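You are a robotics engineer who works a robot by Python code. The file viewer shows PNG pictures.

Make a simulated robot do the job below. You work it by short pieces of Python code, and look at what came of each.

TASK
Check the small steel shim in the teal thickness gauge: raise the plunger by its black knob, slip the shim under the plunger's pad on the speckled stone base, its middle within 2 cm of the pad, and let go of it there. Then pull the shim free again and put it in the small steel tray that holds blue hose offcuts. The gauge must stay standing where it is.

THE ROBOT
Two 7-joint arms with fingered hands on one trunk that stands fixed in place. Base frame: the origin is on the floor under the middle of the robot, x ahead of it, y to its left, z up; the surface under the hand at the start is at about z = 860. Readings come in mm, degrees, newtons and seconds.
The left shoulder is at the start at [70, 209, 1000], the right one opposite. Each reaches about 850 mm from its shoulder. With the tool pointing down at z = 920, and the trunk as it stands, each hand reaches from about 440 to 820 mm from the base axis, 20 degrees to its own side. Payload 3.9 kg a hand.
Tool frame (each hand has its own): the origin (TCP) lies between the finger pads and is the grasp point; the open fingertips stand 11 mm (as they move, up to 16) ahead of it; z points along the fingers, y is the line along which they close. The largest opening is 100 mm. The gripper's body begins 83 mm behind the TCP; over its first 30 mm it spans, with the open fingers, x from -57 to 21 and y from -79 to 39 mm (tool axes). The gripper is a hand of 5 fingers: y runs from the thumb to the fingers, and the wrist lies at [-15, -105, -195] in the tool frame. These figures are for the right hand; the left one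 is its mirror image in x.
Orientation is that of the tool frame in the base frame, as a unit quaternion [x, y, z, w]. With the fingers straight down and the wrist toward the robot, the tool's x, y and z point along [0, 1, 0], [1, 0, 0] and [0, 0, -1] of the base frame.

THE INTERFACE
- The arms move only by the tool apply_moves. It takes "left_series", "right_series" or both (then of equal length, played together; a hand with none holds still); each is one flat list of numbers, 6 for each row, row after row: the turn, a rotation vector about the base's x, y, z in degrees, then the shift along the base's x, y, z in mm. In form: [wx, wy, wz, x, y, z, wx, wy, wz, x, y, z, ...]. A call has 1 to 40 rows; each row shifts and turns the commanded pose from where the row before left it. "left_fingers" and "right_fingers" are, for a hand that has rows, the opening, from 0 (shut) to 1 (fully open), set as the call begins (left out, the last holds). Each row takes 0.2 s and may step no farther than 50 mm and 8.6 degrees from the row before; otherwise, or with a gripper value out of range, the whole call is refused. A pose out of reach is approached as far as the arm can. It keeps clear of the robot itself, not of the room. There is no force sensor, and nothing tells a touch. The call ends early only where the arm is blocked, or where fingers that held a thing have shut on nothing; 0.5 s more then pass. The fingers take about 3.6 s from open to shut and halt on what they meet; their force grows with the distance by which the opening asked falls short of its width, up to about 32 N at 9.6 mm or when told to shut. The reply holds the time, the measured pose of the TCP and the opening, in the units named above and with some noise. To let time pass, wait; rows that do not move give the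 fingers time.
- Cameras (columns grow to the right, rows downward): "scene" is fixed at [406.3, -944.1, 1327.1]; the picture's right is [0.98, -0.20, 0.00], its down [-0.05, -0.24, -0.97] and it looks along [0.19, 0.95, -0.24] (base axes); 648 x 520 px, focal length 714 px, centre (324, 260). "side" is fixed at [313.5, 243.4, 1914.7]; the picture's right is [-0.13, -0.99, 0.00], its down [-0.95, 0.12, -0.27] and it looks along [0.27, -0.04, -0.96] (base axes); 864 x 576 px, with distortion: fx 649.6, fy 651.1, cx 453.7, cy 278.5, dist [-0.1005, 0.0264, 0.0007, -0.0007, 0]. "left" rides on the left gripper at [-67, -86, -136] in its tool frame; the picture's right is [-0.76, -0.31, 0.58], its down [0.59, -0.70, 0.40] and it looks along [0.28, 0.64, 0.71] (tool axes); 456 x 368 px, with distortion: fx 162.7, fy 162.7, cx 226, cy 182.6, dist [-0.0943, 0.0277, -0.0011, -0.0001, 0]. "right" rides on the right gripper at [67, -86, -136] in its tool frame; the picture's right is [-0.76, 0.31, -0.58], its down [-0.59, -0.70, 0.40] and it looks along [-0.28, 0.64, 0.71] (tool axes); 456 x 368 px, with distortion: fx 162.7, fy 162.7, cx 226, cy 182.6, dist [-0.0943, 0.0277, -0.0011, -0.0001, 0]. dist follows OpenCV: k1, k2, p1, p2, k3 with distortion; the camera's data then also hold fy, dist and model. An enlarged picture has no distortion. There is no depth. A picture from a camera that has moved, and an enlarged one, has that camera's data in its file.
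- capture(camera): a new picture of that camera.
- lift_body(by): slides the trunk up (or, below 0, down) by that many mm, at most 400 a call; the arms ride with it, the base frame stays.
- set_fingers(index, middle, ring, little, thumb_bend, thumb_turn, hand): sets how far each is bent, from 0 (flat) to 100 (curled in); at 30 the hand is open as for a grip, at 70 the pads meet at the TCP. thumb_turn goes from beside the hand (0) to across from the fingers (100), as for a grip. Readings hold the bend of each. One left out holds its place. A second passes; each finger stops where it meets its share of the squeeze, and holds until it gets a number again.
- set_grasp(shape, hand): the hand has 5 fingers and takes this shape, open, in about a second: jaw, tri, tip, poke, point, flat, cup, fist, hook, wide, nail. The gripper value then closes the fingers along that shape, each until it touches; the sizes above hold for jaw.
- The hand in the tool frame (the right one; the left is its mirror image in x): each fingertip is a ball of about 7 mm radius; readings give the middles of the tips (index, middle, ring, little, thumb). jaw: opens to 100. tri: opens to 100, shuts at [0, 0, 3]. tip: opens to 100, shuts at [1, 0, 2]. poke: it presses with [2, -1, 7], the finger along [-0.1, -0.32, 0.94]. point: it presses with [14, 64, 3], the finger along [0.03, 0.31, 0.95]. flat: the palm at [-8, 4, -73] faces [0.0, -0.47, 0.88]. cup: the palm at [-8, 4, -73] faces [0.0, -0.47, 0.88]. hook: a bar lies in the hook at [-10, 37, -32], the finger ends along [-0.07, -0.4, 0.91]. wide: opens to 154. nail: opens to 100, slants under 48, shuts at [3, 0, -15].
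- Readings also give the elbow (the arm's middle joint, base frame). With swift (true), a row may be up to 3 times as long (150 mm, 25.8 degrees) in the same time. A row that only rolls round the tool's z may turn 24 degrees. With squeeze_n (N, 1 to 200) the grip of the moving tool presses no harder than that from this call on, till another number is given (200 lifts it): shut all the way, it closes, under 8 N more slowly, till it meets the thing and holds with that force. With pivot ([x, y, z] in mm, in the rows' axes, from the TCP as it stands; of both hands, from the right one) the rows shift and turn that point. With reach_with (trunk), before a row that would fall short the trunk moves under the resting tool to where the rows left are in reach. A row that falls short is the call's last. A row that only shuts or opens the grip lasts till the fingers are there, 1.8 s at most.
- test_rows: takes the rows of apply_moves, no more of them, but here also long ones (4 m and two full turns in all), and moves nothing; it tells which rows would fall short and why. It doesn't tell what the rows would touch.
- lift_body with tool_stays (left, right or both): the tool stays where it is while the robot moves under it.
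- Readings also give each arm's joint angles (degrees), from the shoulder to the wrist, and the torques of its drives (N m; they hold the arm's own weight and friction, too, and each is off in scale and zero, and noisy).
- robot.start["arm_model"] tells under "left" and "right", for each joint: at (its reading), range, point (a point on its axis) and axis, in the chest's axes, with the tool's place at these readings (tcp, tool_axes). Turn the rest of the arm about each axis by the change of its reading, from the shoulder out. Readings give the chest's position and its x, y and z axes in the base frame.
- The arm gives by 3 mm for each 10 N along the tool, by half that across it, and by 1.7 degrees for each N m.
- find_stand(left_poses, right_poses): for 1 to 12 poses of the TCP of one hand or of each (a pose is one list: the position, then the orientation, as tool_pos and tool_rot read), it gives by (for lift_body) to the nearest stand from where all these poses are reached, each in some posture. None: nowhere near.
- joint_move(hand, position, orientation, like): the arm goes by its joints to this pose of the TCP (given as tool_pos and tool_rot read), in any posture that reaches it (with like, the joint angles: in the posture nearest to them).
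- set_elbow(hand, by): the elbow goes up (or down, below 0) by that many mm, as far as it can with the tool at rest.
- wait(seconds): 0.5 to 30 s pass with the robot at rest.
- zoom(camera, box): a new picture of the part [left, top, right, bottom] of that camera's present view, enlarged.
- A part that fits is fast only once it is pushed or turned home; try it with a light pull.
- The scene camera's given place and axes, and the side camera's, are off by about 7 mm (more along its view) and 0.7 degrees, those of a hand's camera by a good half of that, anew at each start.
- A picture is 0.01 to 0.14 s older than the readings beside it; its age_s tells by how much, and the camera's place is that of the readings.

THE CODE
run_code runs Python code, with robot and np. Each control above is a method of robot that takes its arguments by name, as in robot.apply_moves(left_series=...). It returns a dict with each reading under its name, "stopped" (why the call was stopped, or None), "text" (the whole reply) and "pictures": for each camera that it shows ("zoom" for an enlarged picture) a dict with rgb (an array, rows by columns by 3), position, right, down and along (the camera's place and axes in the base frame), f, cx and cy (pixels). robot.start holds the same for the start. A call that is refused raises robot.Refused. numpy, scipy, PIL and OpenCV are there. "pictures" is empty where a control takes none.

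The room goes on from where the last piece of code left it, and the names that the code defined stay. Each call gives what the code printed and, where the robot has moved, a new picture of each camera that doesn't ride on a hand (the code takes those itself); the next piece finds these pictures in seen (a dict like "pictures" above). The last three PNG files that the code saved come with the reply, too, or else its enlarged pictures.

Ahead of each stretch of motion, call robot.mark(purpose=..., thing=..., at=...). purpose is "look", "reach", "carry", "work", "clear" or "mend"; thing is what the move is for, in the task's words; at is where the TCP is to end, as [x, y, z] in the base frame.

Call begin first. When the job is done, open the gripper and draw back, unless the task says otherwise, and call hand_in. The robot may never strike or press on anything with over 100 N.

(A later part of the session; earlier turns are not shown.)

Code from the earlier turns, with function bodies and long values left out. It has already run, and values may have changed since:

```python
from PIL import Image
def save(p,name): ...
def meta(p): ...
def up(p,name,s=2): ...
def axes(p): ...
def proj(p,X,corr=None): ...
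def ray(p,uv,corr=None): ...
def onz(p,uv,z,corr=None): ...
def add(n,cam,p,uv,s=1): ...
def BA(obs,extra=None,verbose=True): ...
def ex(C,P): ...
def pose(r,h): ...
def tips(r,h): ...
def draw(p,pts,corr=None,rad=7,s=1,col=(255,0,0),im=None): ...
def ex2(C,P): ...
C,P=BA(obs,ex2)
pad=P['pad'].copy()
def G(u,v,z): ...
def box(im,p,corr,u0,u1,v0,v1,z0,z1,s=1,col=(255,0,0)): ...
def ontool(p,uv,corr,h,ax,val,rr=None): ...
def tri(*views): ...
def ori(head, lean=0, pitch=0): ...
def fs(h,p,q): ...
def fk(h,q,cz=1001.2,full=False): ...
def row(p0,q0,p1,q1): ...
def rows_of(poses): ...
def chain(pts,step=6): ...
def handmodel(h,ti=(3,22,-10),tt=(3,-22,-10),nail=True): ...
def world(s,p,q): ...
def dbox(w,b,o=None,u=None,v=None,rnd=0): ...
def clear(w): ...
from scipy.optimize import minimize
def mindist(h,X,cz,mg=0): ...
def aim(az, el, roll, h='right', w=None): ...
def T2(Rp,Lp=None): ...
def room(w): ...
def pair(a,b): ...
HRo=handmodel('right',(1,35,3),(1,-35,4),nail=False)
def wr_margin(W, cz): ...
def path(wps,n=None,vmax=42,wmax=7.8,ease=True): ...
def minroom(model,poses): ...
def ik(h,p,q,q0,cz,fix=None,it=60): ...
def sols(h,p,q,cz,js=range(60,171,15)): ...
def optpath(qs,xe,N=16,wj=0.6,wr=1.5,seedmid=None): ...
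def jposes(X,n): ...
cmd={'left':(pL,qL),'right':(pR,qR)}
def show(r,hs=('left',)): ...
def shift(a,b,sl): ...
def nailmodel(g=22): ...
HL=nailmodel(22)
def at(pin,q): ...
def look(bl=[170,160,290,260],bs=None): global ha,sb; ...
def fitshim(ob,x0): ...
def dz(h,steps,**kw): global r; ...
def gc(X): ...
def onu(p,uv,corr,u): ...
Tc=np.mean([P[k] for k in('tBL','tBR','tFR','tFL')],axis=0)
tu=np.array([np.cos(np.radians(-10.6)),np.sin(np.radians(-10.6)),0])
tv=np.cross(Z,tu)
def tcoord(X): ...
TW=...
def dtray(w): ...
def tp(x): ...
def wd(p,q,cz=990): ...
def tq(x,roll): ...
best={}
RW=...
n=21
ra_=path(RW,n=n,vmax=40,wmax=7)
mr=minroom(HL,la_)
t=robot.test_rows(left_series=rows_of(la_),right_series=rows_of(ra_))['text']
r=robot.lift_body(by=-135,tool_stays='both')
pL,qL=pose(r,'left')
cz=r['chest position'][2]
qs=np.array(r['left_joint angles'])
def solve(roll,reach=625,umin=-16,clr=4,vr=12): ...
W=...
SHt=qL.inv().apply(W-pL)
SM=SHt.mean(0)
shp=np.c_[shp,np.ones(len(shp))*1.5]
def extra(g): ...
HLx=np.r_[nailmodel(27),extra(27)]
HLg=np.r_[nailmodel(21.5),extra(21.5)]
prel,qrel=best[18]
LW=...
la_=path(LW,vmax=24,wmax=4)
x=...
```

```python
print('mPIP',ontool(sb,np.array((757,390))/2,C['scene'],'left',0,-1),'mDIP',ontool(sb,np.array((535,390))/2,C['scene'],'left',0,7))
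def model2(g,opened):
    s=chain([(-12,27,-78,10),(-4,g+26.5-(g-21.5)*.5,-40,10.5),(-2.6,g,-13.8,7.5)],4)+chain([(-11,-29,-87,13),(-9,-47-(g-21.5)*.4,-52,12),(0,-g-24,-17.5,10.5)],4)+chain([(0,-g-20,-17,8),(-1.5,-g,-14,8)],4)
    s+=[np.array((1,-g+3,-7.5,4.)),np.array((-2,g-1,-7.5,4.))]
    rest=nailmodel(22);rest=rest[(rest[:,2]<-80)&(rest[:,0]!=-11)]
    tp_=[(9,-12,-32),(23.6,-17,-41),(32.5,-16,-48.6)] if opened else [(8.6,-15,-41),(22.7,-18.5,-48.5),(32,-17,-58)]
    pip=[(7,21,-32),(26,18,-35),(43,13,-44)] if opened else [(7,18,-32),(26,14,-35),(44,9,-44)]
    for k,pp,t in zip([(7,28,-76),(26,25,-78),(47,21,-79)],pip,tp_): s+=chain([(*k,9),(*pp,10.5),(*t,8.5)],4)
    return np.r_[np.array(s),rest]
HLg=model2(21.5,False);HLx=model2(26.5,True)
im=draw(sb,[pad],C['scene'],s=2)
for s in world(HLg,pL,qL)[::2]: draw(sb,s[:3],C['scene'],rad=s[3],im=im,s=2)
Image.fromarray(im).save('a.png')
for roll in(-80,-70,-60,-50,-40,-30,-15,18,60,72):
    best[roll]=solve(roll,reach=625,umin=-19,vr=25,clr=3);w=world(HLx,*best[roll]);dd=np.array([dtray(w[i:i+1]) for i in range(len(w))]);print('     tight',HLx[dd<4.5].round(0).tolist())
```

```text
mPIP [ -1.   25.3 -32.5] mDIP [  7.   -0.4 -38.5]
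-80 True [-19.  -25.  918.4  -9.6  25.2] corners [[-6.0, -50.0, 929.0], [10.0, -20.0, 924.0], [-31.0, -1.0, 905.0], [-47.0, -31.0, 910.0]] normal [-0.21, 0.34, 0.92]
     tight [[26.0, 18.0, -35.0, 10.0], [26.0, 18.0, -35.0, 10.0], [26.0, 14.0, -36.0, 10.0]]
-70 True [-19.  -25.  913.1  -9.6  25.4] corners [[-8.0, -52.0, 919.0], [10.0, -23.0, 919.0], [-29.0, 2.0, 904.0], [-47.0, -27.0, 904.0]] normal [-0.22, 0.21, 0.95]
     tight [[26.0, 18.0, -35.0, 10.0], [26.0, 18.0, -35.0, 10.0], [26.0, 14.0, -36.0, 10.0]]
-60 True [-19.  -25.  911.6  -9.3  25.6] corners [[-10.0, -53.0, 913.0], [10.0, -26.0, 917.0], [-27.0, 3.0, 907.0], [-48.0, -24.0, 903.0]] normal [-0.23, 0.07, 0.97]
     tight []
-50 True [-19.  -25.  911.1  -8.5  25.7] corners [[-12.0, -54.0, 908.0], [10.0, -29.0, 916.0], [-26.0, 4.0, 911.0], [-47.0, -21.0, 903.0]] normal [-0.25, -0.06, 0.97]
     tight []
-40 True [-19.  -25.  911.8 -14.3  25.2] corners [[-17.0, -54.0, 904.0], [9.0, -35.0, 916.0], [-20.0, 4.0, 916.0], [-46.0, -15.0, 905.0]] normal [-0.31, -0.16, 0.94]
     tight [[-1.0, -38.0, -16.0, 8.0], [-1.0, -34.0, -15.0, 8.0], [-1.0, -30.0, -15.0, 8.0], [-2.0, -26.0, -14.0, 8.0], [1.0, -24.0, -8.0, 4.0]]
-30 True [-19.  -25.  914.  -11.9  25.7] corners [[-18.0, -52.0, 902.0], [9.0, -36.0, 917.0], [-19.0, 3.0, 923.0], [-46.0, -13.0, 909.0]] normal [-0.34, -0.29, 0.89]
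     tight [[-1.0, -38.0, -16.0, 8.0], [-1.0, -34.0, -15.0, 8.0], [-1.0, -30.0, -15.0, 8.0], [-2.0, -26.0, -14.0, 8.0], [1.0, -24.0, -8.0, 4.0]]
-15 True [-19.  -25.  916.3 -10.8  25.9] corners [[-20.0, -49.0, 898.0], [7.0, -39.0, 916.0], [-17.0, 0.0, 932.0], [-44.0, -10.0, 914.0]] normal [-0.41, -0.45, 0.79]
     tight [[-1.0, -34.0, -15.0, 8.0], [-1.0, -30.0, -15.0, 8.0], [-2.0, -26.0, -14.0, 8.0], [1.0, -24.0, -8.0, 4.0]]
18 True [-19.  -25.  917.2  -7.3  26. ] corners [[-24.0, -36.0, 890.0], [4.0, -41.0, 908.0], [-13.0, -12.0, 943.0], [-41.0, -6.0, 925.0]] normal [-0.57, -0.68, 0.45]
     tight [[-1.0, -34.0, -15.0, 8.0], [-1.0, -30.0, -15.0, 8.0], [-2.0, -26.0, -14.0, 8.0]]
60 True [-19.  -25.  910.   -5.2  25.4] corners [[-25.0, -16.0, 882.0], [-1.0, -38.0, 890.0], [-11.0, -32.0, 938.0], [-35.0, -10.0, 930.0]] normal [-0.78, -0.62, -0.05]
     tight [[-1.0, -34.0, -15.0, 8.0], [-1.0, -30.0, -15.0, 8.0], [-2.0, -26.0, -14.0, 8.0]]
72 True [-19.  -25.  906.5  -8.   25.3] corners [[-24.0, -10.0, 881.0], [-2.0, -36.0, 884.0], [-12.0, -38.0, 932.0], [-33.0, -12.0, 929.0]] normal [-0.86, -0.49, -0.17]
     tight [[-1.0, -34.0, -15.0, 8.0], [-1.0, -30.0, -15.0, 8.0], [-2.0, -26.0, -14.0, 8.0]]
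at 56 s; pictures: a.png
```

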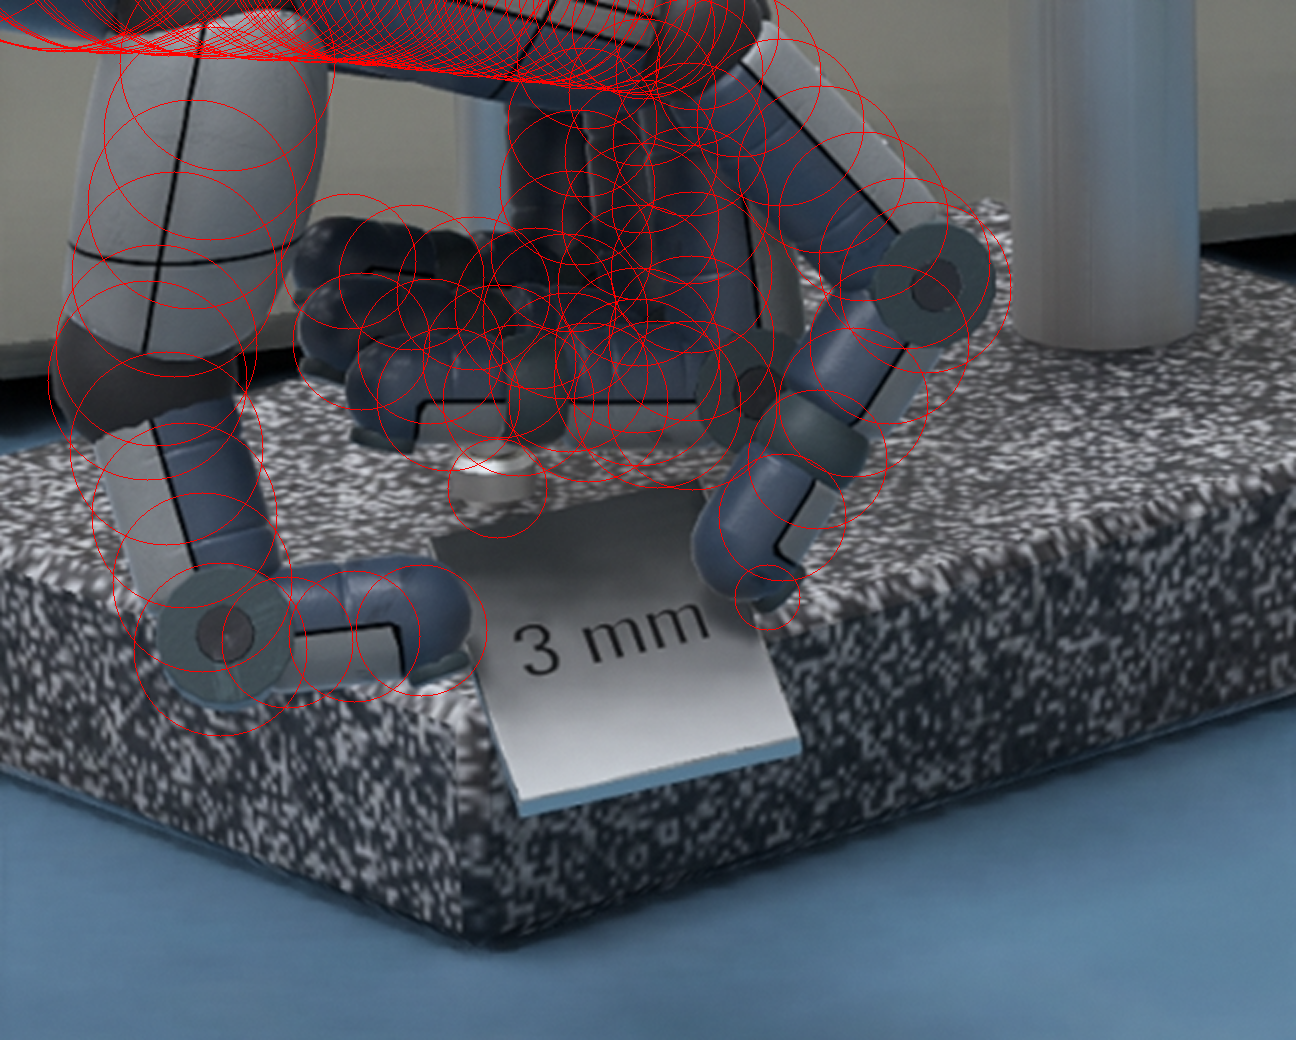

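```python
def solve2(roll,reach=625.5,vr=14,clr=3):
    f=lambda x:tq(x,roll)
    cons=[{'type':'ineq','fun':lambda x:reach-wd(*f(x),cz)},{'type':'ineq','fun':lambda x:np.array([dbox(world(m,*f(x)),b,Tc,tu,tv)-(clr if i<5 else 10) for m in(HLx,HLg) for i,b in enumerate(TW)])},
      {'type':'ineq','fun':lambda x:np.r_[tcoord(f(x)[0]+f(x)[1].apply(SHt))[:,0]+37.5,vr-x[1],vr+x[1]]}]
    o=minimize(lambda x:x[2],[-8,-5,925,-7,15],constraints=cons,method='SLSQP',options={'maxiter':150});p,q=f(o.x)
    print(roll,o.success,o.x,'corners',tcoord(p+q.apply(SHt[4:])).round(0).tolist(),'normal',q.apply((SHt[0]-SHt[4])/3).round(2).tolist())
    w=world(HLx,p,q);dd=np.array([dtray(w[i:i+1]) for i in range(len(w))]);print('     tight',HLx[dd<4].round(0).tolist(),'hand low',(w[:,2]-w[:,3]).min().round(0));return p,q
for roll in(-65,-60,-55,-50,-45,-40): best[roll]=solve2(roll)
prel,qrel=best[-55]
LW=[(pL,qL),(np.array([660,185,936.]),aim(-5,34,-32,'left')),(prel+[-90,15,26],aim(-7,22,-50,'left')),(prel+[-4,0,16],qrel)]
la_=path(LW,vmax=22,wmax=4);print(len(la_),prel,[round(float(min(dtray(world(shp,*a)),dtray(world(HLg,*a)))),1) for a in la_],min(minroom(HLg,la_).values()))
x=qs.copy()
for p,q in la_+[(prel,qrel)]:
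    x2=ik('left',p,q,x,cz)
    if x2 is not None: x=x2
    print(p,x2,fk('left',x,cz,True)[2][3])
print(robot.test_rows(left_series=rows_of(la_+[(prel,qrel)]))['text'])
```

```text
-65 True [-11.7   8.1 921.2   5.7  10.7] corners [[4.0, -17.0, 927.0], [14.0, 15.0, 934.0], [-26.0, 33.0, 912.0], [-36.0, 1.0, 906.0]] normal [-0.49, 0.06, 0.87]
     tight [[43.0, 13.0, -44.0, 10.0], [43.0, 13.0, -44.0, 10.0]] hand low 892.0
-60 True [-10.9   3.  918.7   4.3  11.8] corners [[4.0, -23.0, 922.0], [16.0, 8.0, 931.0], [-24.0, 29.0, 913.0], [-36.0, -2.0, 904.0]] normal [-0.46, 0.0, 0.89]
     tight [[0.0, -50.0, -18.0, 10.0], [43.0, 13.0, -44.0, 10.0], [43.0, 13.0, -44.0, 10.0]] hand low 894.0
-55 True [ -9.3 -14.  917.6 -10.5  18.4] corners [[-2.0, -43.0, 918.0], [19.0, -17.0, 927.0], [-16.0, 15.0, 915.0], [-36.0, -11.0, 906.0]] normal [-0.35, 0.03, 0.93]
     tight [[0.0, -50.0, -18.0, 10.0]] hand low 898.0
-50 True [-10.3 -14.  919.1 -16.7  16.9] corners [[-7.0, -44.0, 917.0], [17.0, -22.0, 928.0], [-13.0, 16.0, 918.0], [-36.0, -6.0, 907.0]] normal [-0.39, 0.02, 0.92]
     tight [[0.0, -50.0, -18.0, 10.0]] hand low 896.0
-45 True [-10.4 -14.  920.8 -16.2  17.5] corners [[-7.0, -43.0, 916.0], [17.0, -23.0, 929.0], [-12.0, 16.0, 923.0], [-36.0, -5.0, 909.0]] normal [-0.41, -0.05, 0.91]
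     tight [[0.0, -50.0, -18.0, 10.0]] hand low 895.0
-40 True [-10.6 -14.  922.4 -15.8  18. ] corners [[-8.0, -43.0, 915.0], [16.0, -24.0, 930.0], [-12.0, 16.0, 927.0], [-36.0, -3.0, 912.0]] normal [-0.42, -0.12, 0.9]
     tight [[0.0, -50.0, -18.0, 10.0]] hand low 895.0
21 [896.9  92.5 913.8] [61.0, 61.9, 63.4, 64.9, 66.0, 65.8, 65.4, 65.0, 65.1, 65.4, 65.6, 65.8, 66.0, 66.1, 66.1, 60.9, 51.7, 41.9, 32.0, 23.1, 19.4] 77.5
[532.4 247.8 928.1] [  95.2   84.1  101.7  123.5   55.4   71.9 -149. ] [ 127.2  492.2 1008.1]
[543.  242.8 928.9] [  94.9   82.3  101.4  122.8   52.6   71.5 -145.3] [ 136.3  490.2 1008.5]
[562.2 233.5 930.4] [  94.4   78.8  100.9  121.3   47.4   71.2 -138.8] [ 153.3  485.6 1008.9]
[581.3 224.2 931.7] [  93.9   75.2  100.3  119.6   42.    71.4 -132.6] [ 170.7  479.7 1009.1]
[600.5 214.8 933. ] [  93.5   71.4   99.7  117.6   36.5   72.  -126.7] [ 188.3  472.4 1009.1]
[619.6 205.3 934.1] [  93.    67.6   99.1  115.3   31.1   73.  -121.2] [ 206.1  463.7 1008.8]
[638.7 195.8 935.1] [  92.6   63.5   98.4  112.7   25.8   74.3 -116.1] [ 223.7  453.4 1008.2]
[657.7 186.2 935.9] [  92.2   59.4   97.8  109.6   20.8   75.8 -111.4] [ 241.2  441.6 1007.5]
[676.5 176.1 936.6] [  91.3   56.    98.   105.9   18.9   74.5 -108.1] [ 254.9  430.9 1005.1]
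[694.9 165.2 937.3] [  90.3   52.6   98.4  102.1   17.4   73.  -105. ] [ 267.8  419.5 1002.1]
[713.  153.9 937.9] [  89.3   49.1   98.9   98.1   15.9   71.4 -102. ] [280.3 407.1 998.8]
[731.1 142.6 938.5] [ 88.3  45.5  99.4  93.8  14.4  69.7 -99. ] [292.2 393.6 995.2]
[749.6 131.9 939. ] [ 87.4  41.9 100.1  89.2  12.9  67.7 -96.1] [303.5 379.1 991.2]
[768.5 121.9 939.4] [ 86.4  38.1 100.8  84.2  11.5  65.5 -93.2] [314.  363.5 987.1]
[788.1 113.5 939.7] [ 85.5  34.3 101.7  78.6  10.3  62.7 -90.5] [323.6 346.8 982.8]
[808.4 107.1 939.8] [ 84.6  30.3 102.8  72.2   9.4  59.3 -87.9] [332.3 328.9 978.7]
[829.2 102.2 938.7] [ 84.2  26.2 104.   64.7  10.8  54.3 -87.8] [340.1 309.7 976.5]
[850.   98.  936.4] [ 83.9  21.5 105.3  55.9  12.7  48.7 -88. ] [347.2 287.5 975.1]
[870.9  94.7 933.3] [ 84.   15.9 106.8  45.1  15.6  41.9 -89.1] [353.7 260.  975.8]
[885.5  93.1 930.9] [ 84.6  10.6 108.3  34.9  19.2  36.  -91.3] [357.4 233.9 979.2]
[892.9  92.5 929.8] [ 85.4   6.9 109.4  27.6  22.3  32.  -93.8] [358.7 215.2 983.3]
[896.9  92.5 913.8] [ 84.9   3.6 110.1  21.2  23.8  27.9 -94.5] [358.5 198.9 981.1]
every row is in reach
left fingertips at the last pose, as now bent (base frame): [[905.0, 110.0, 930.0], [858.0, 109.0, 927.0], [847.0, 120.0, 920.0], [841.0, 130.0, 918.0], [872.0, 85.0, 918.0]]
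at 56 s; pictures: scene, side
```

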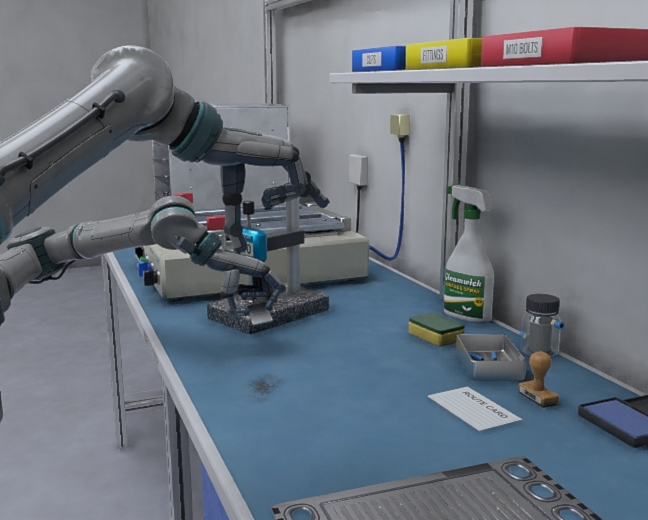

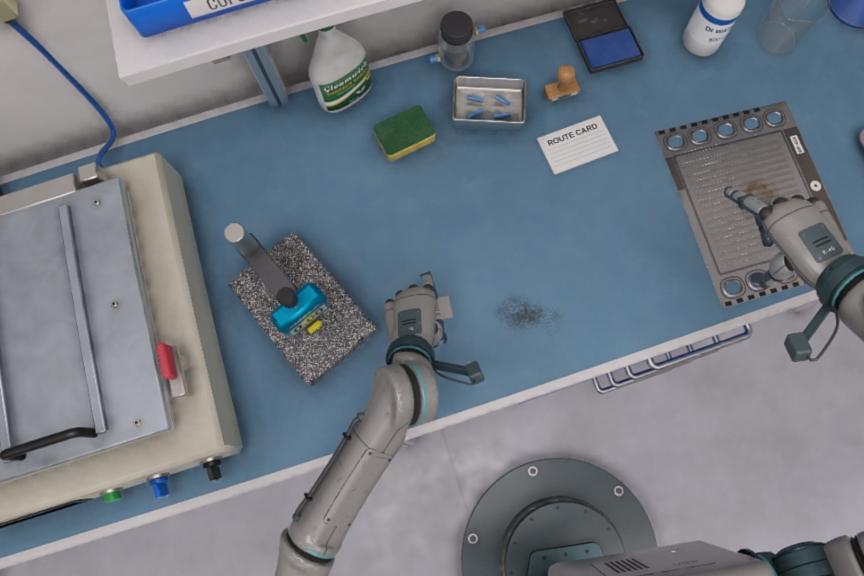

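```python
def solve3(roll,az,u,v,reach=625.5,clr=3):
    f=lambda y:tq([u,v,y[0],az,y[1]],roll)
    cons=[{'type':'ineq','fun':lambda x:reach-wd(*f(x),cz)},{'type':'ineq','fun':lambda x:np.array([dbox(world(m,*f(x)),b,Tc,tu,tv)-(clr if i<5 else 10) for m in(HLx,HLg) for i,b in enumerate(TW)])}]
    o=minimize(lambda x:x[0],[930,15],constraints=cons,method='SLSQP');p,q=f(o.x)
    print(roll,az,o.success,o.x,'corners',tcoord(p+q.apply(SHt[4:])).round(0).tolist(),'n',q.apply((SHt[0]-SHt[4])/3).round(2).tolist(),ik('left',p,q,[88,5,95,22,30,20,-155],cz,2));return p,q
for roll,az in[(25,-3),(30,-1),(35,1),(40,3),(45,5),(55,8)]: best[roll]=solve3(roll,az,-18,2)
prel,qrel=best[35]
LW=[(pL,qL),(np.array([660,190,936.]),aim(0,32,2,'left')),(prel+[-90,15,32],aim(1,22,24,'left')),(prel+[-4,0,22],qrel)]
la_=path(LW,vmax=22,wmax=4);print(len(la_),prel,[round(float(min(dtray(world(shp,*a)),dtray(world(HLg,*a)))),1) for a in la_],min(minroom(HLg,la_).values()))
x=qs.copy()
for p,q in la_+[(prel,qrel)]:
    x2=ik('left',p,q,x,cz)
    if x2 is not None: x=x2
    print(p,x2,fk('left',x,cz,True)[2][3])
print(robot.test_rows(left_series=rows_of(la_+[(prel,qrel)]))['text'])
```

```text
25 -3 True [917.7  24.5] corners [[-22.0, -6.0, 889.0], [6.0, -13.0, 908.0], [-12.0, 13.0, 945.0], [-41.0, 19.0, 927.0]] n [-0.57, -0.74, 0.36] [  89.7    3.8   95.    21.3   39.    25.1 -170. ]
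30 -1 True [917.3  24. ] corners [[-22.0, -4.0, 888.0], [6.0, -12.0, 906.0], [-12.0, 10.0, 945.0], [-41.0, 19.0, 928.0]] n [-0.58, -0.76, 0.29] [  89.5    3.2   95.    21.3   34.5   26.  -170.6]
35 1 True [916.8  23.4] corners [[-23.0, -2.0, 887.0], [6.0, -11.0, 904.0], [-12.0, 8.0, 945.0], [-40.0, 18.0, 929.0]] n [-0.58, -0.78, 0.22] [  89.3    2.6   95.    21.3   29.7   26.9 -170.9]
40 3 True [916.2  22.4] corners [[-23.0, 1.0, 887.0], [6.0, -10.0, 903.0], [-12.0, 6.0, 945.0], [-40.0, 17.0, 929.0]] n [-0.58, -0.8, 0.15] [  88.9    2.    95.    21.3   24.7   27.8 -171.1]
45 5 True [915.7  21.2] corners [[-23.0, 3.0, 886.0], [6.0, -9.0, 901.0], [-12.0, 3.0, 945.0], [-41.0, 15.0, 930.0]] n [-0.58, -0.81, 0.07] [  88.5    1.2   95.    21.1   19.3   28.5 -171. ]
55 8 True [914.3  18.5] corners [[-23.0, 8.0, 886.0], [6.0, -6.0, 898.0], [-12.0, -2.0, 943.0], [-40.0, 13.0, 931.0]] n [-0.59, -0.81, -0.08] [  87.5    0.2   95.    21.1   10.1   29.7 -172.5]
20 [891.2 116.3 911.7] [61.0, 60.8, 60.3, 59.9, 59.5, 59.1, 58.8, 58.2, 58.2, 58.5, 58.9, 59.3, 59.6, 59.6, 59.1, 45.0, 30.8, 17.4, 15.9, 19.2] 78.3
[532.4 247.8 928.1] [  95.2   84.1  101.7  123.5   55.4   71.9 -149. ] [ 127.2  492.2 1008.1]
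[542.8 242.9 928.8] [  95.1   82.   101.3  123.    51.9   71.9 -147.4] [ 137.5  489.9 1008.8]
[561.8 234.  930. ] [  94.9   78.2  100.5  121.8   45.4   72.1 -144.8] [ 156.3  484.6 1009.7]
[581.  225.2 931.2] [  94.7   74.3   99.5  120.3   38.9   72.4 -142.5] [ 175.   478.  1010.5]
[600.3 216.5 932.4] [  94.6   70.3   98.4  118.5   32.6   72.9 -140.5] [ 193.3  470.  1011.2]
[619.7 207.7 933.6] [  94.5   66.4   97.2  116.3   26.5   73.3 -138.8] [ 211.1  460.8 1011.7]
[639.3 199.1 934.8] [  94.3   62.4   95.9  113.7   20.6   73.7 -137.4] [ 228.3  450.3 1011.9]
[659.  190.5 935.9] [  94.1   58.5   94.6  110.7   14.9   73.9 -136.1] [ 244.8  438.7 1011.9]
[678.9 181.4 937.2] [  94.1   54.7   93.8  106.6   13.    72.3 -137.3] [ 259.5  426.6 1012.3]
[698.7 172.1 938.6] [  94.    50.9   93.1  102.2   11.5   70.3 -138.6] [ 273.4  413.6 1012.8]
[718.5 162.7 940.1] [  93.9   47.2   92.5   97.6   10.3   68.  -139.9] [ 286.4  399.8 1013. ]
[738.4 153.5 941.5] [  93.7   43.4   91.9   92.6    9.3   65.3 -141.1] [ 298.4  385.2 1012.9]
[758.6 145.  942.6] [  93.5   39.7   91.5   87.3    8.5   62.2 -142.4] [ 309.6  369.8 1012.4]
[779.3 137.5 943.4] [  93.2   35.9   91.1   81.5    7.9   58.5 -143.7] [ 319.7  353.6 1011.3]
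[800.3 131.5 943.7] [  92.7   32.1   90.8   75.2    7.6   54.3 -144.9] [ 329.   336.5 1009.7]
[821.7 126.6 942.9] [  92.9   27.4   90.5   67.    10.8   49.9 -148.4] [ 338.4  315.  1010.6]
[843.2 122.4 940.7] [  92.8   22.2   90.3   57.6   14.8   44.9 -152.7] [ 347.   290.  1010.7]
[864.6 118.9 937.6] [  92.6   15.9   90.2   46.    20.4   39.  -158.3] [ 354.3  259.  1009.8]
[879.6 117.  935.1] [  92.2    9.9   90.6   35.    26.5   33.7 -164.6] [ 358.1  229.1 1008.4]
[887.2 116.3 933.7] [  91.9    5.6   91.5   26.8   31.5   30.2 -170.1] [ 358.9  207.  1007.5]
[891.2 116.3 911.7] [  89.9    2.6   92.    21.2   31.9   26.5 -169.7] [358.6 192.1 997.2]
every row is in reach
left fingertips at the last pose, as now bent (base frame): [[898.0, 100.0, 930.0], [855.0, 117.0, 937.0], [850.0, 128.0, 949.0], [846.0, 132.0, 960.0], [865.0, 119.0, 910.0]]
at 56 s; pictures: scene, side
```

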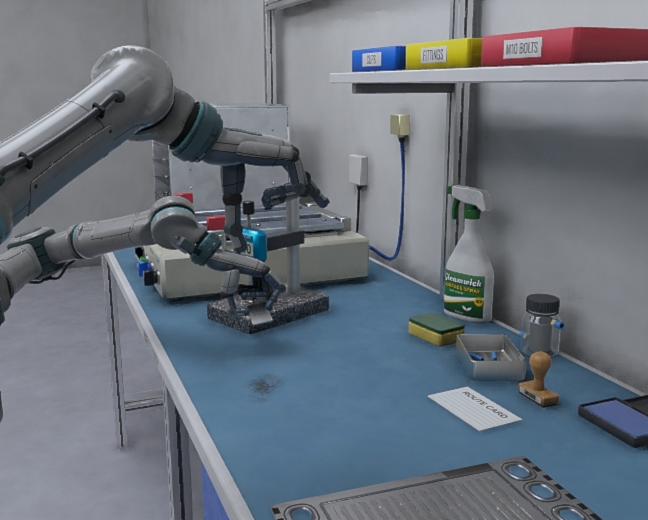

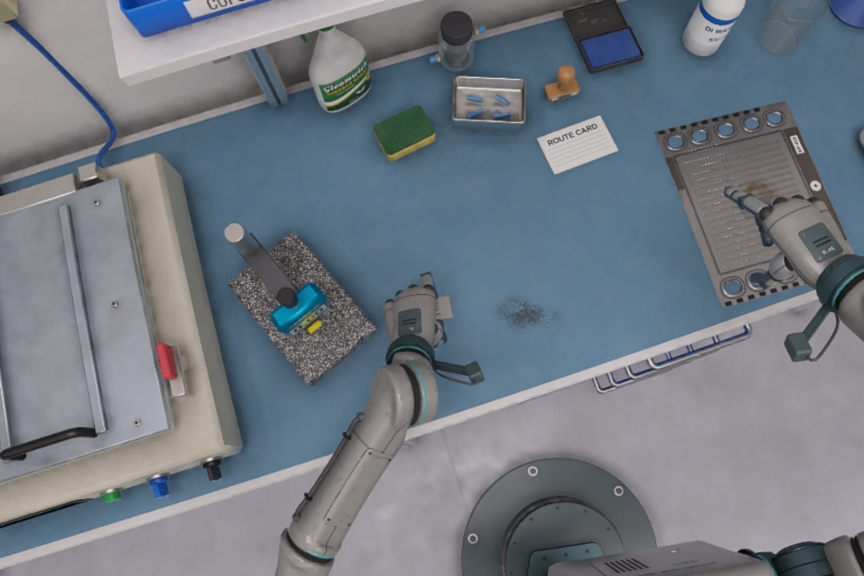

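```python
prel,qrel=solve3(27,1,-16.5,-6,reach=624.5)
LW=[(pL,qL),(np.array([660,188,937.]),aim(0,32,0,'left')),(prel+[-90,15,32],aim(1,22,19,'left')),(prel+[-3,0,18],qrel)]
la_=path(LW,vmax=20,wmax=4);cl=[round(float(min(dtray(world(shp,*a)),dtray(world(HLg,*a)))),1) for a in la_];print(cl)
t=robot.test_rows(left_series=rows_of(la_+[(prel,qrel)]))['text'];print(t[:50])
if t.startswith('every') and min(cl)>12:
    robot.mark(purpose='carry',thing='small steel shim to the steel tray',at=prel.tolist())
    r=robot.apply_moves(left_series=rows_of(la_));cmd['left']=la_[-1];show(r)
    look(bl=[170,140,330,275],bs=[415,295,545,399])
    s1=robot.zoom(camera='side',box=[415,55,565,175])['pictures']['zoom'];save(s1,'c.png')
```

```text
27 1 True [919.9  21.7] corners [[-19.0, -13.0, 891.0], [9.0, -19.0, 910.0], [-13.0, 4.0, 948.0], [-40.0, 10.0, 929.0]] n [-0.55, -0.78, 0.31] [  88.9    2.7   95.    23.    21.2   28.2 -155.6]
[61.0, 60.9, 60.7, 60.5, 60.3, 60.2, 60.2, 59.8, 59.2, 59.6, 60.1, 60.8, 61.3, 61.8, 62.0, 61.8, 54.7, 41.3, 27.2, 17.5, 18.7, 19.2]
every row is in reach
left fingertips at the last 
stopped None clock 61.1 chest [-0.1, 0.0, 994.1]
left [889.  108.2 929.9] err [ 0.8  0.6 -2.8] [0.1 0.1 0. ] gap 26.4 bend [71.0, 100.0, 100.0, 100.0, 47.0, 100.0]
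  joints [91.2, 4.6, 92.6, 26.6, 24.2, 30.9, -157.0] elbow [359.7, 199.9, 999.1]
  torques [28.04, 0.35, 4.34, 0.14, -0.48, -0.42, 0.12]
  tips tool [[-3.2, 20.3, -14.2], [7.6, -16.9, -47.8], [22.7, -19.5, -55.0], [33.3, -17.0, -62.2], [-2.0, -22.1, -14.7]]
  index,thumb [894.4  94.1 949.8] [862.6 110.2 926.7]
at 61 s; pictures: scene, side, a.png, b.png, c.png
```

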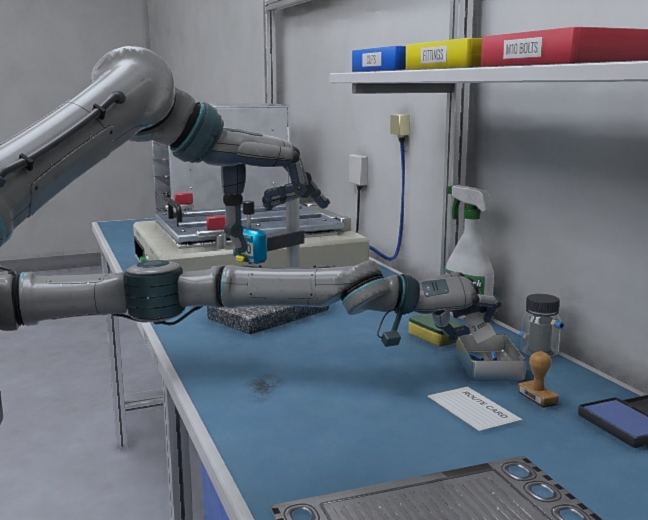

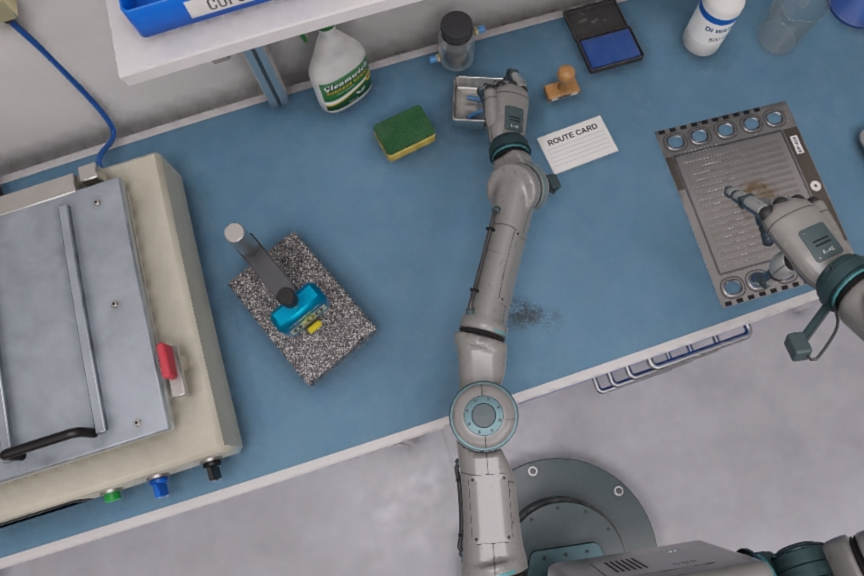

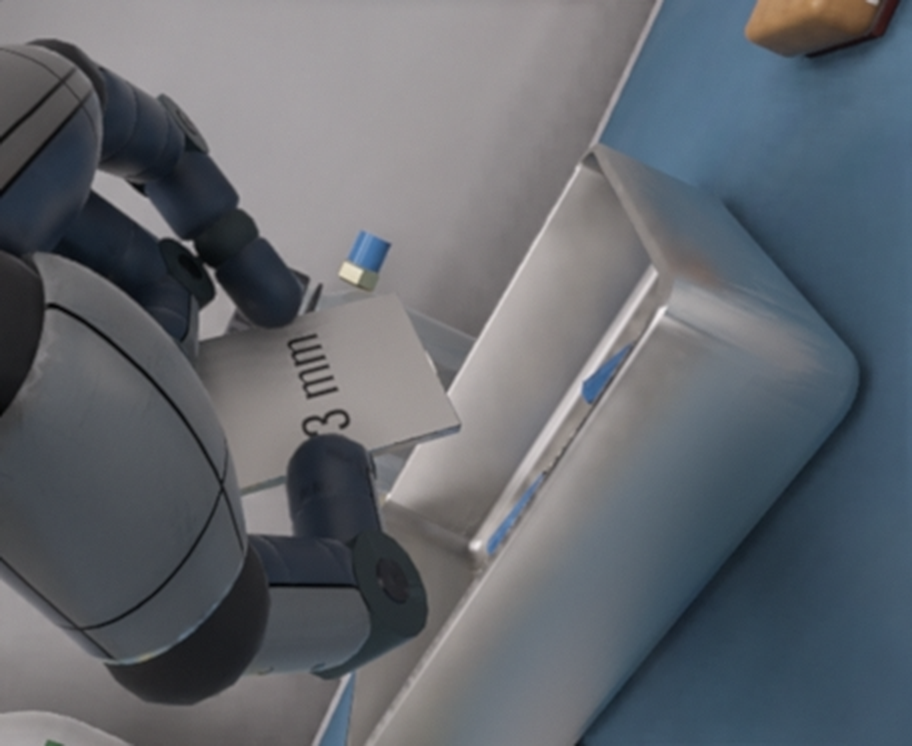

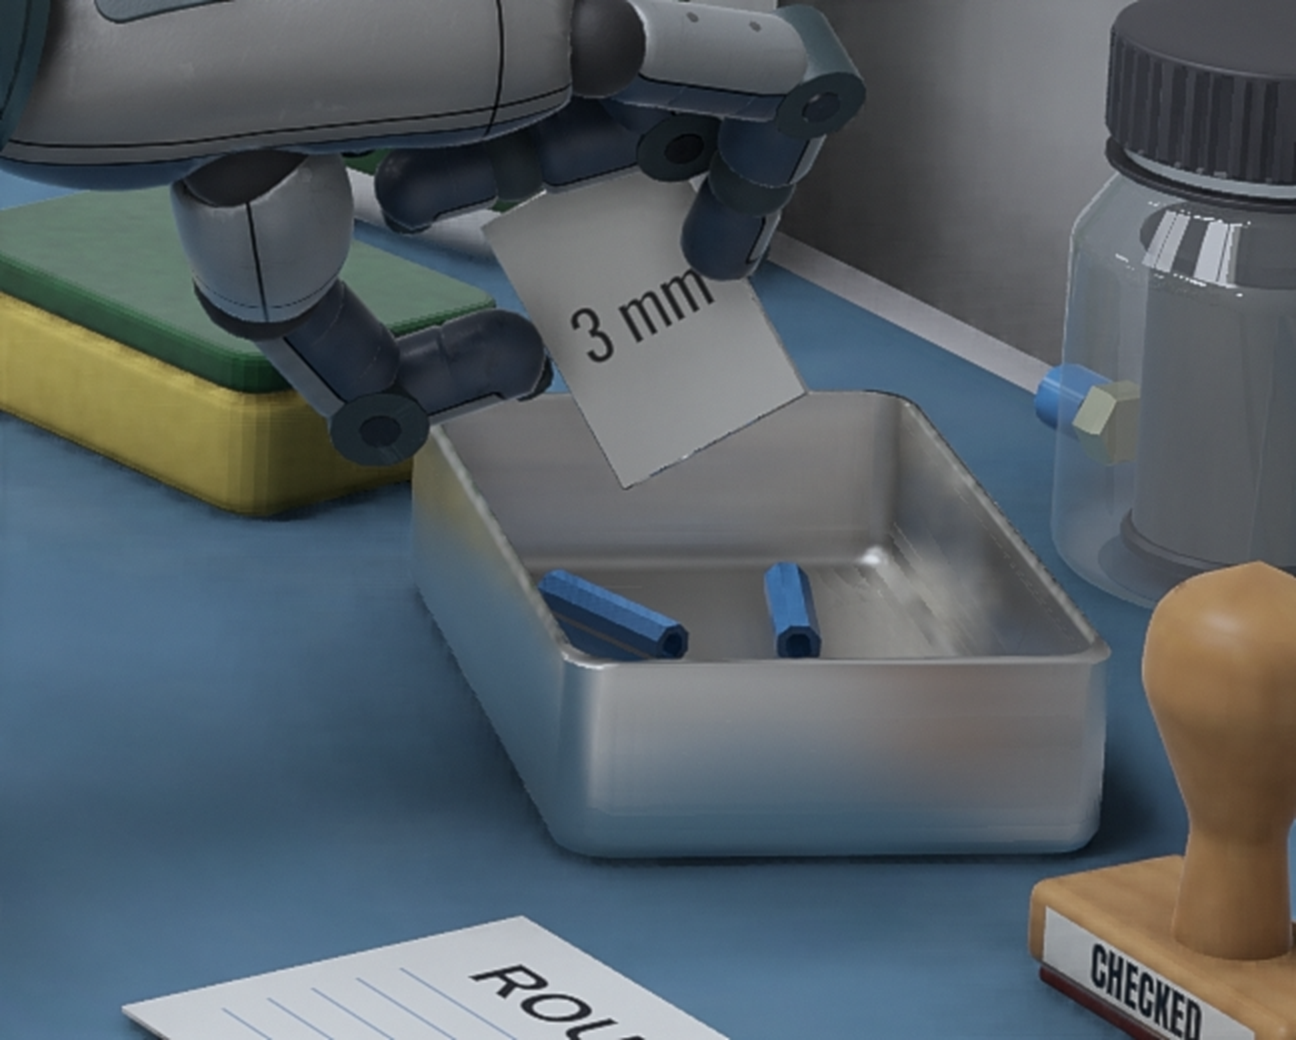

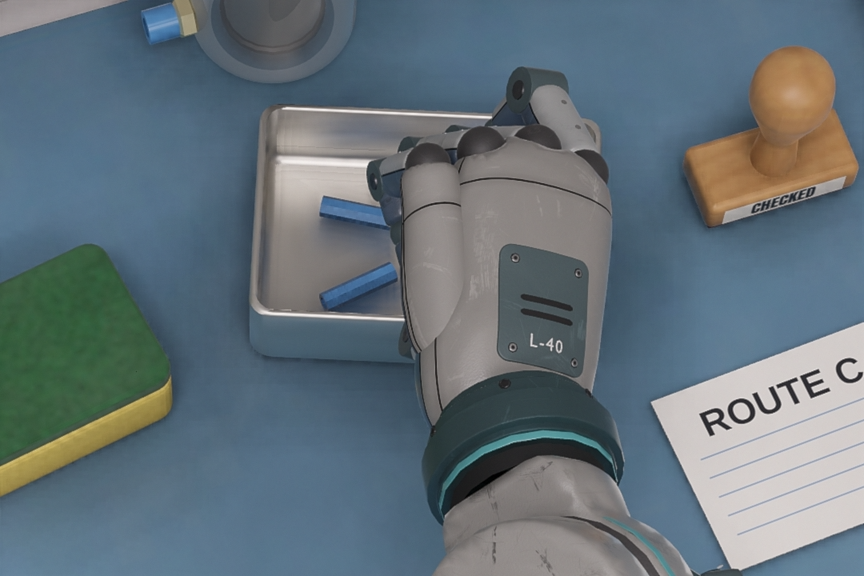

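```python
pL,qL=pose(r,'left');cz=r['chest position'][2]
print('shim corner',tcoord(tri((ha,(460/2,425/2),C['left']),(sb,(624/2,486/2),C['scene']))[0]),tcoord(pL+qL.apply(SHt[0])),'mid',tcoord(pL+qL.apply(SM)))
print('rim FR',tcoord(tri((ha,(667/2,285/2),C['left']),(sb,(580/2,660/2),C['scene']))[0]),tcoord(P['tFR']))
def ontu(p,uv,corr,u):
    c0,d=ray(p,uv,corr);return c0+d*(u-(c0-Tc)@tu)/(d@tu)
print('rim',tcoord(ontu(ha,(480/2,583/2),C['left'],-43)),tcoord(ontu(ha,(600/2,400/2),C['left'],-43)))
for z in(0,-2,-3,-4): print(z,[round(float(dtray(world(m,prel+[0,0,z],qrel))),1) for m in(HLg,HLx)])
tgt=prel+[0,0,-1]
la_=[(pL+(tgt-pL)*f,qL) for f in(0,.2,.5,.78,.94,1)]
t=robot.test_rows(left_series=rows_of(la_))['text'];print(t[:60])
if t.startswith('every'):
    r=robot.apply_moves(left_series=rows_of(la_));cmd['left']=la_[-1];show(r)
    look(bl=[170,140,330,275],bs=[415,295,545,399]);pL,qL=pose(r,'left');print(tcoord(pL+qL.apply(SHt[4:])),tcoord(pL+qL.apply(SM)))
```

```text
shim corner [-24.6 -14.9 906.7] [-22.7 -15.7 907.2] mid [-18.8  -5.9 935.1]
rim FR [-41.6 -61.9 895.2] [-42.  -62.1 894.6]
rim [-43.    2.  894.7] [-43.  -40.5 895.2]
0 [3.8, 3.0]
-2 [2.0, 1.3]
-3 [1.2, 0.4]
-4 [0.3, -0.4]
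every row is in reach
left fingertips at the last pose, as n
stopped None clock 62.4 chest [-0.1, -0.1, 994.1]
left [890.7 108.1 917.2] err [-0.5  0.5  3.5] [0. 0. 0.] gap 26.3 bend [71.0, 97.0, 98.0, 100.0, 47.0, 100.0]
  joints [90.0, 3.2, 92.2, 23.9, 23.5, 28.8, -155.2] elbow [358.1, 198.3, 995.5]
  torques [28.39, 0.09, 4.21, 0.16, -0.41, -0.33, 0.08]
  tips tool [[-1.5, 20.0, -14.0], [8.1, -14.4, -41.2], [23.1, -19.2, -50.2], [32.0, -17.1, -56.5], [-2.0, -22.1, -14.7]]
  index,thumb [896.1  95.7 937.5] [864.3 110.1 914. ]
[[-19.8 -12.9 893.6]
 [  7.9 -18.7 912.7]
 [-13.2   4.1 950.3]
 [-40.9   9.9 931.2]] [-17.1  -5.7 922.4]
at 62 s; pictures: scene, side, a.png, b.png
```

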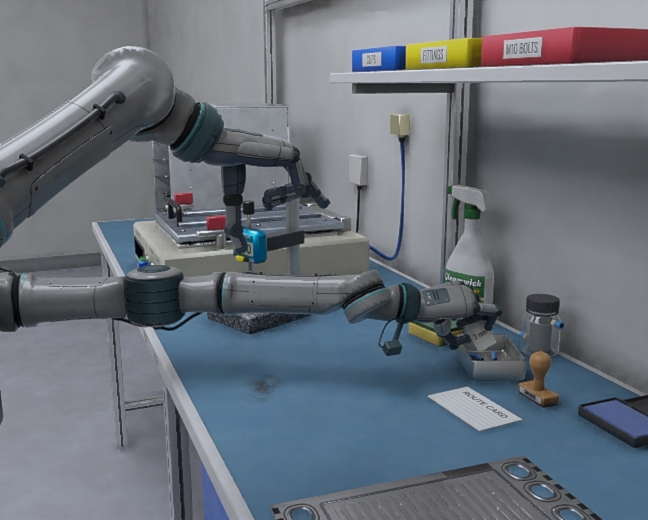

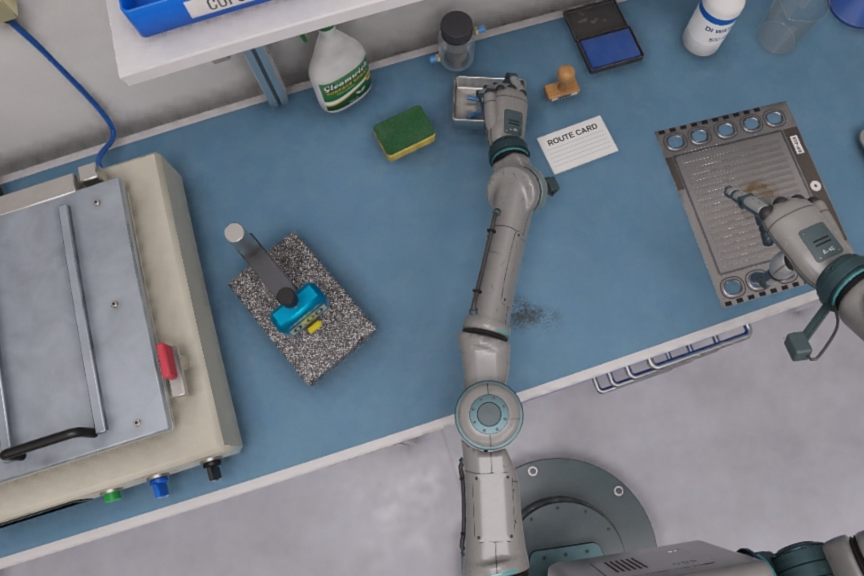

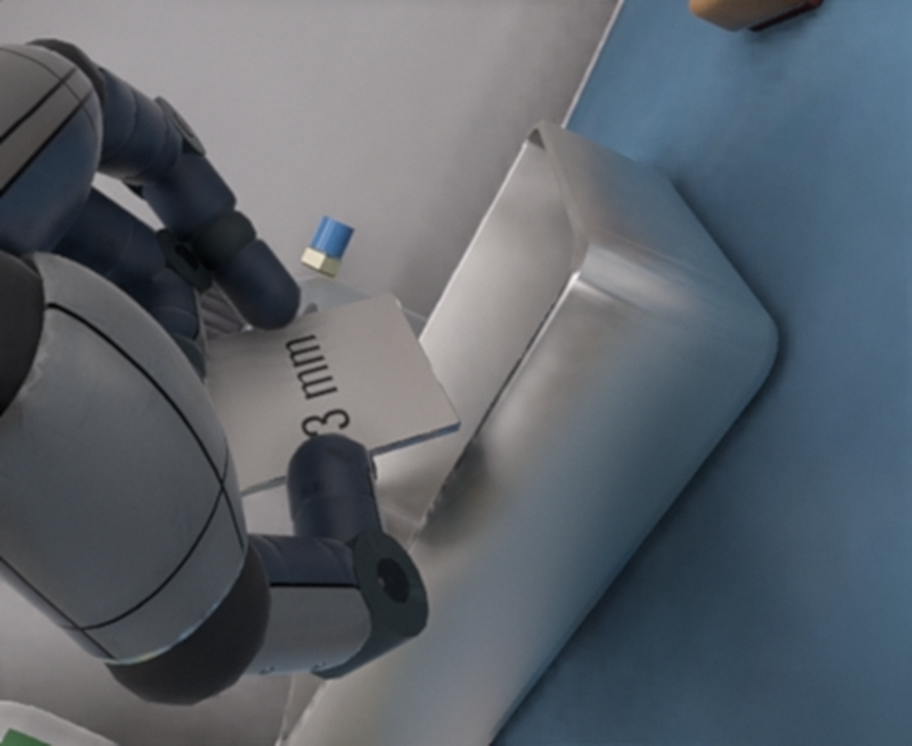

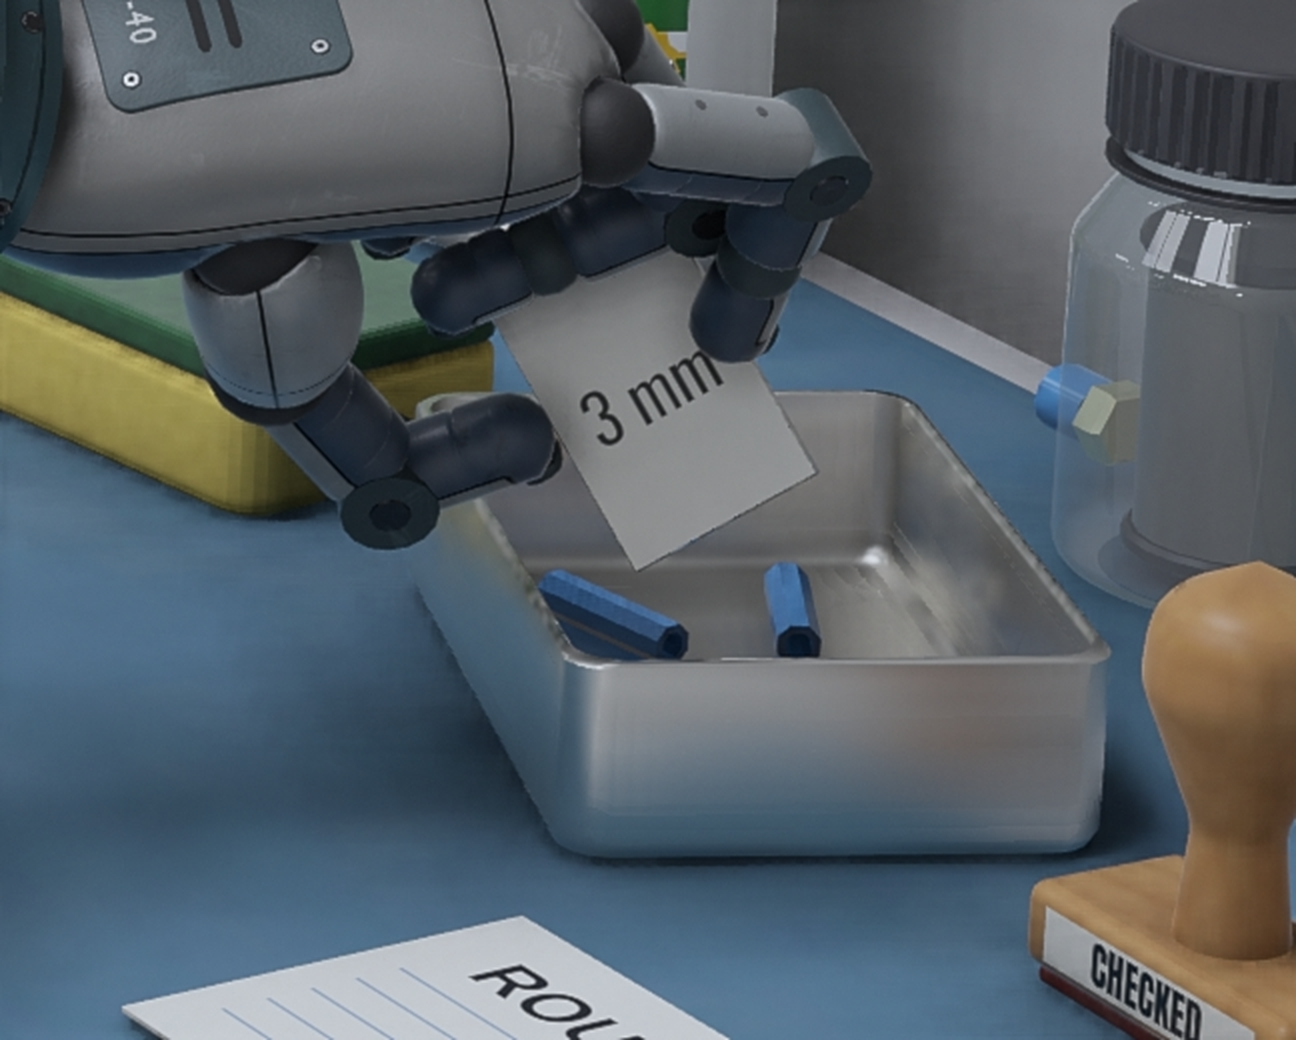

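```python
dz('left',[-2.5,-1.8]);pL,qL=pose(r,'left');print(tcoord(pL+qL.apply(SHt[4])),dtray(world(HLx,pL,qL)))
robot.mark(purpose='clear',thing='small steel shim in the steel tray',at=pL.tolist())
dz('left',[0],left_fingers=0.44)
look(bl=[170,140,330,275],bs=[415,295,545,399])
s1=robot.zoom(camera='side',box=[415,55,565,175])['pictures']['zoom'];save(s1,'c.png')
```

```text
stopped None clock 63.1 chest [-0.2, 0.0, 994.1]
left [891.7 107.3 911.4] err [ 0.5 -0.3  2. ] [-0.1  0.  -0.1] gap 26.3 bend [71.0, 97.0, 98.0, 100.0, 47.0, 100.0]
  joints [89.6, 3.0, 92.0, 23.5, 23.0, 28.4, -154.4] elbow [358.4, 193.4, 991.6]
  torques [28.52, -0.84, 3.74, -0.25, -0.43, -0.46, 0.13]
  tips tool [[-1.5, 20.0, -14.0], [8.1, -14.4, -41.2], [23.1, -19.2, -50.2], [32.0, -17.1, -56.5], [-2.0, -22.1, -14.7]]
  index,thumb [897.1  94.9 931.8] [865.4 109.3 908.2]
[-18.7 -13.5 887.8] -0.02611806826396279
stopped None clock 64.4 chest [-0.2, 0.0, 994.1]
left [891.7 107.3 911.8] err [ 0.5 -0.3  2.4] [0. 0. 0.] gap 43.7 bend [61.0, 92.0, 94.0, 96.0, 43.0, 100.0]
  joints [89.7, 3.0, 92.0, 23.5, 23.0, 28.5, -154.4] elbow [358.4, 193.4, 991.6]
  torques [27.86, -0.16, 4.07, -0.09, -0.41, -0.4, 0.06]
  tips tool [[-0.7, 29.8, -14.1], [8.6, -11.9, -32.7], [24.0, -17.5, -41.5], [33.5, -16.5, -50.4], [-1.9, -28.7, -12.8]]
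  index,thumb [904.4  92.  938.1] [861.7 112.3 903.6]
at 64 s; pictures: scene, side, a.png, b.png, c.png
```

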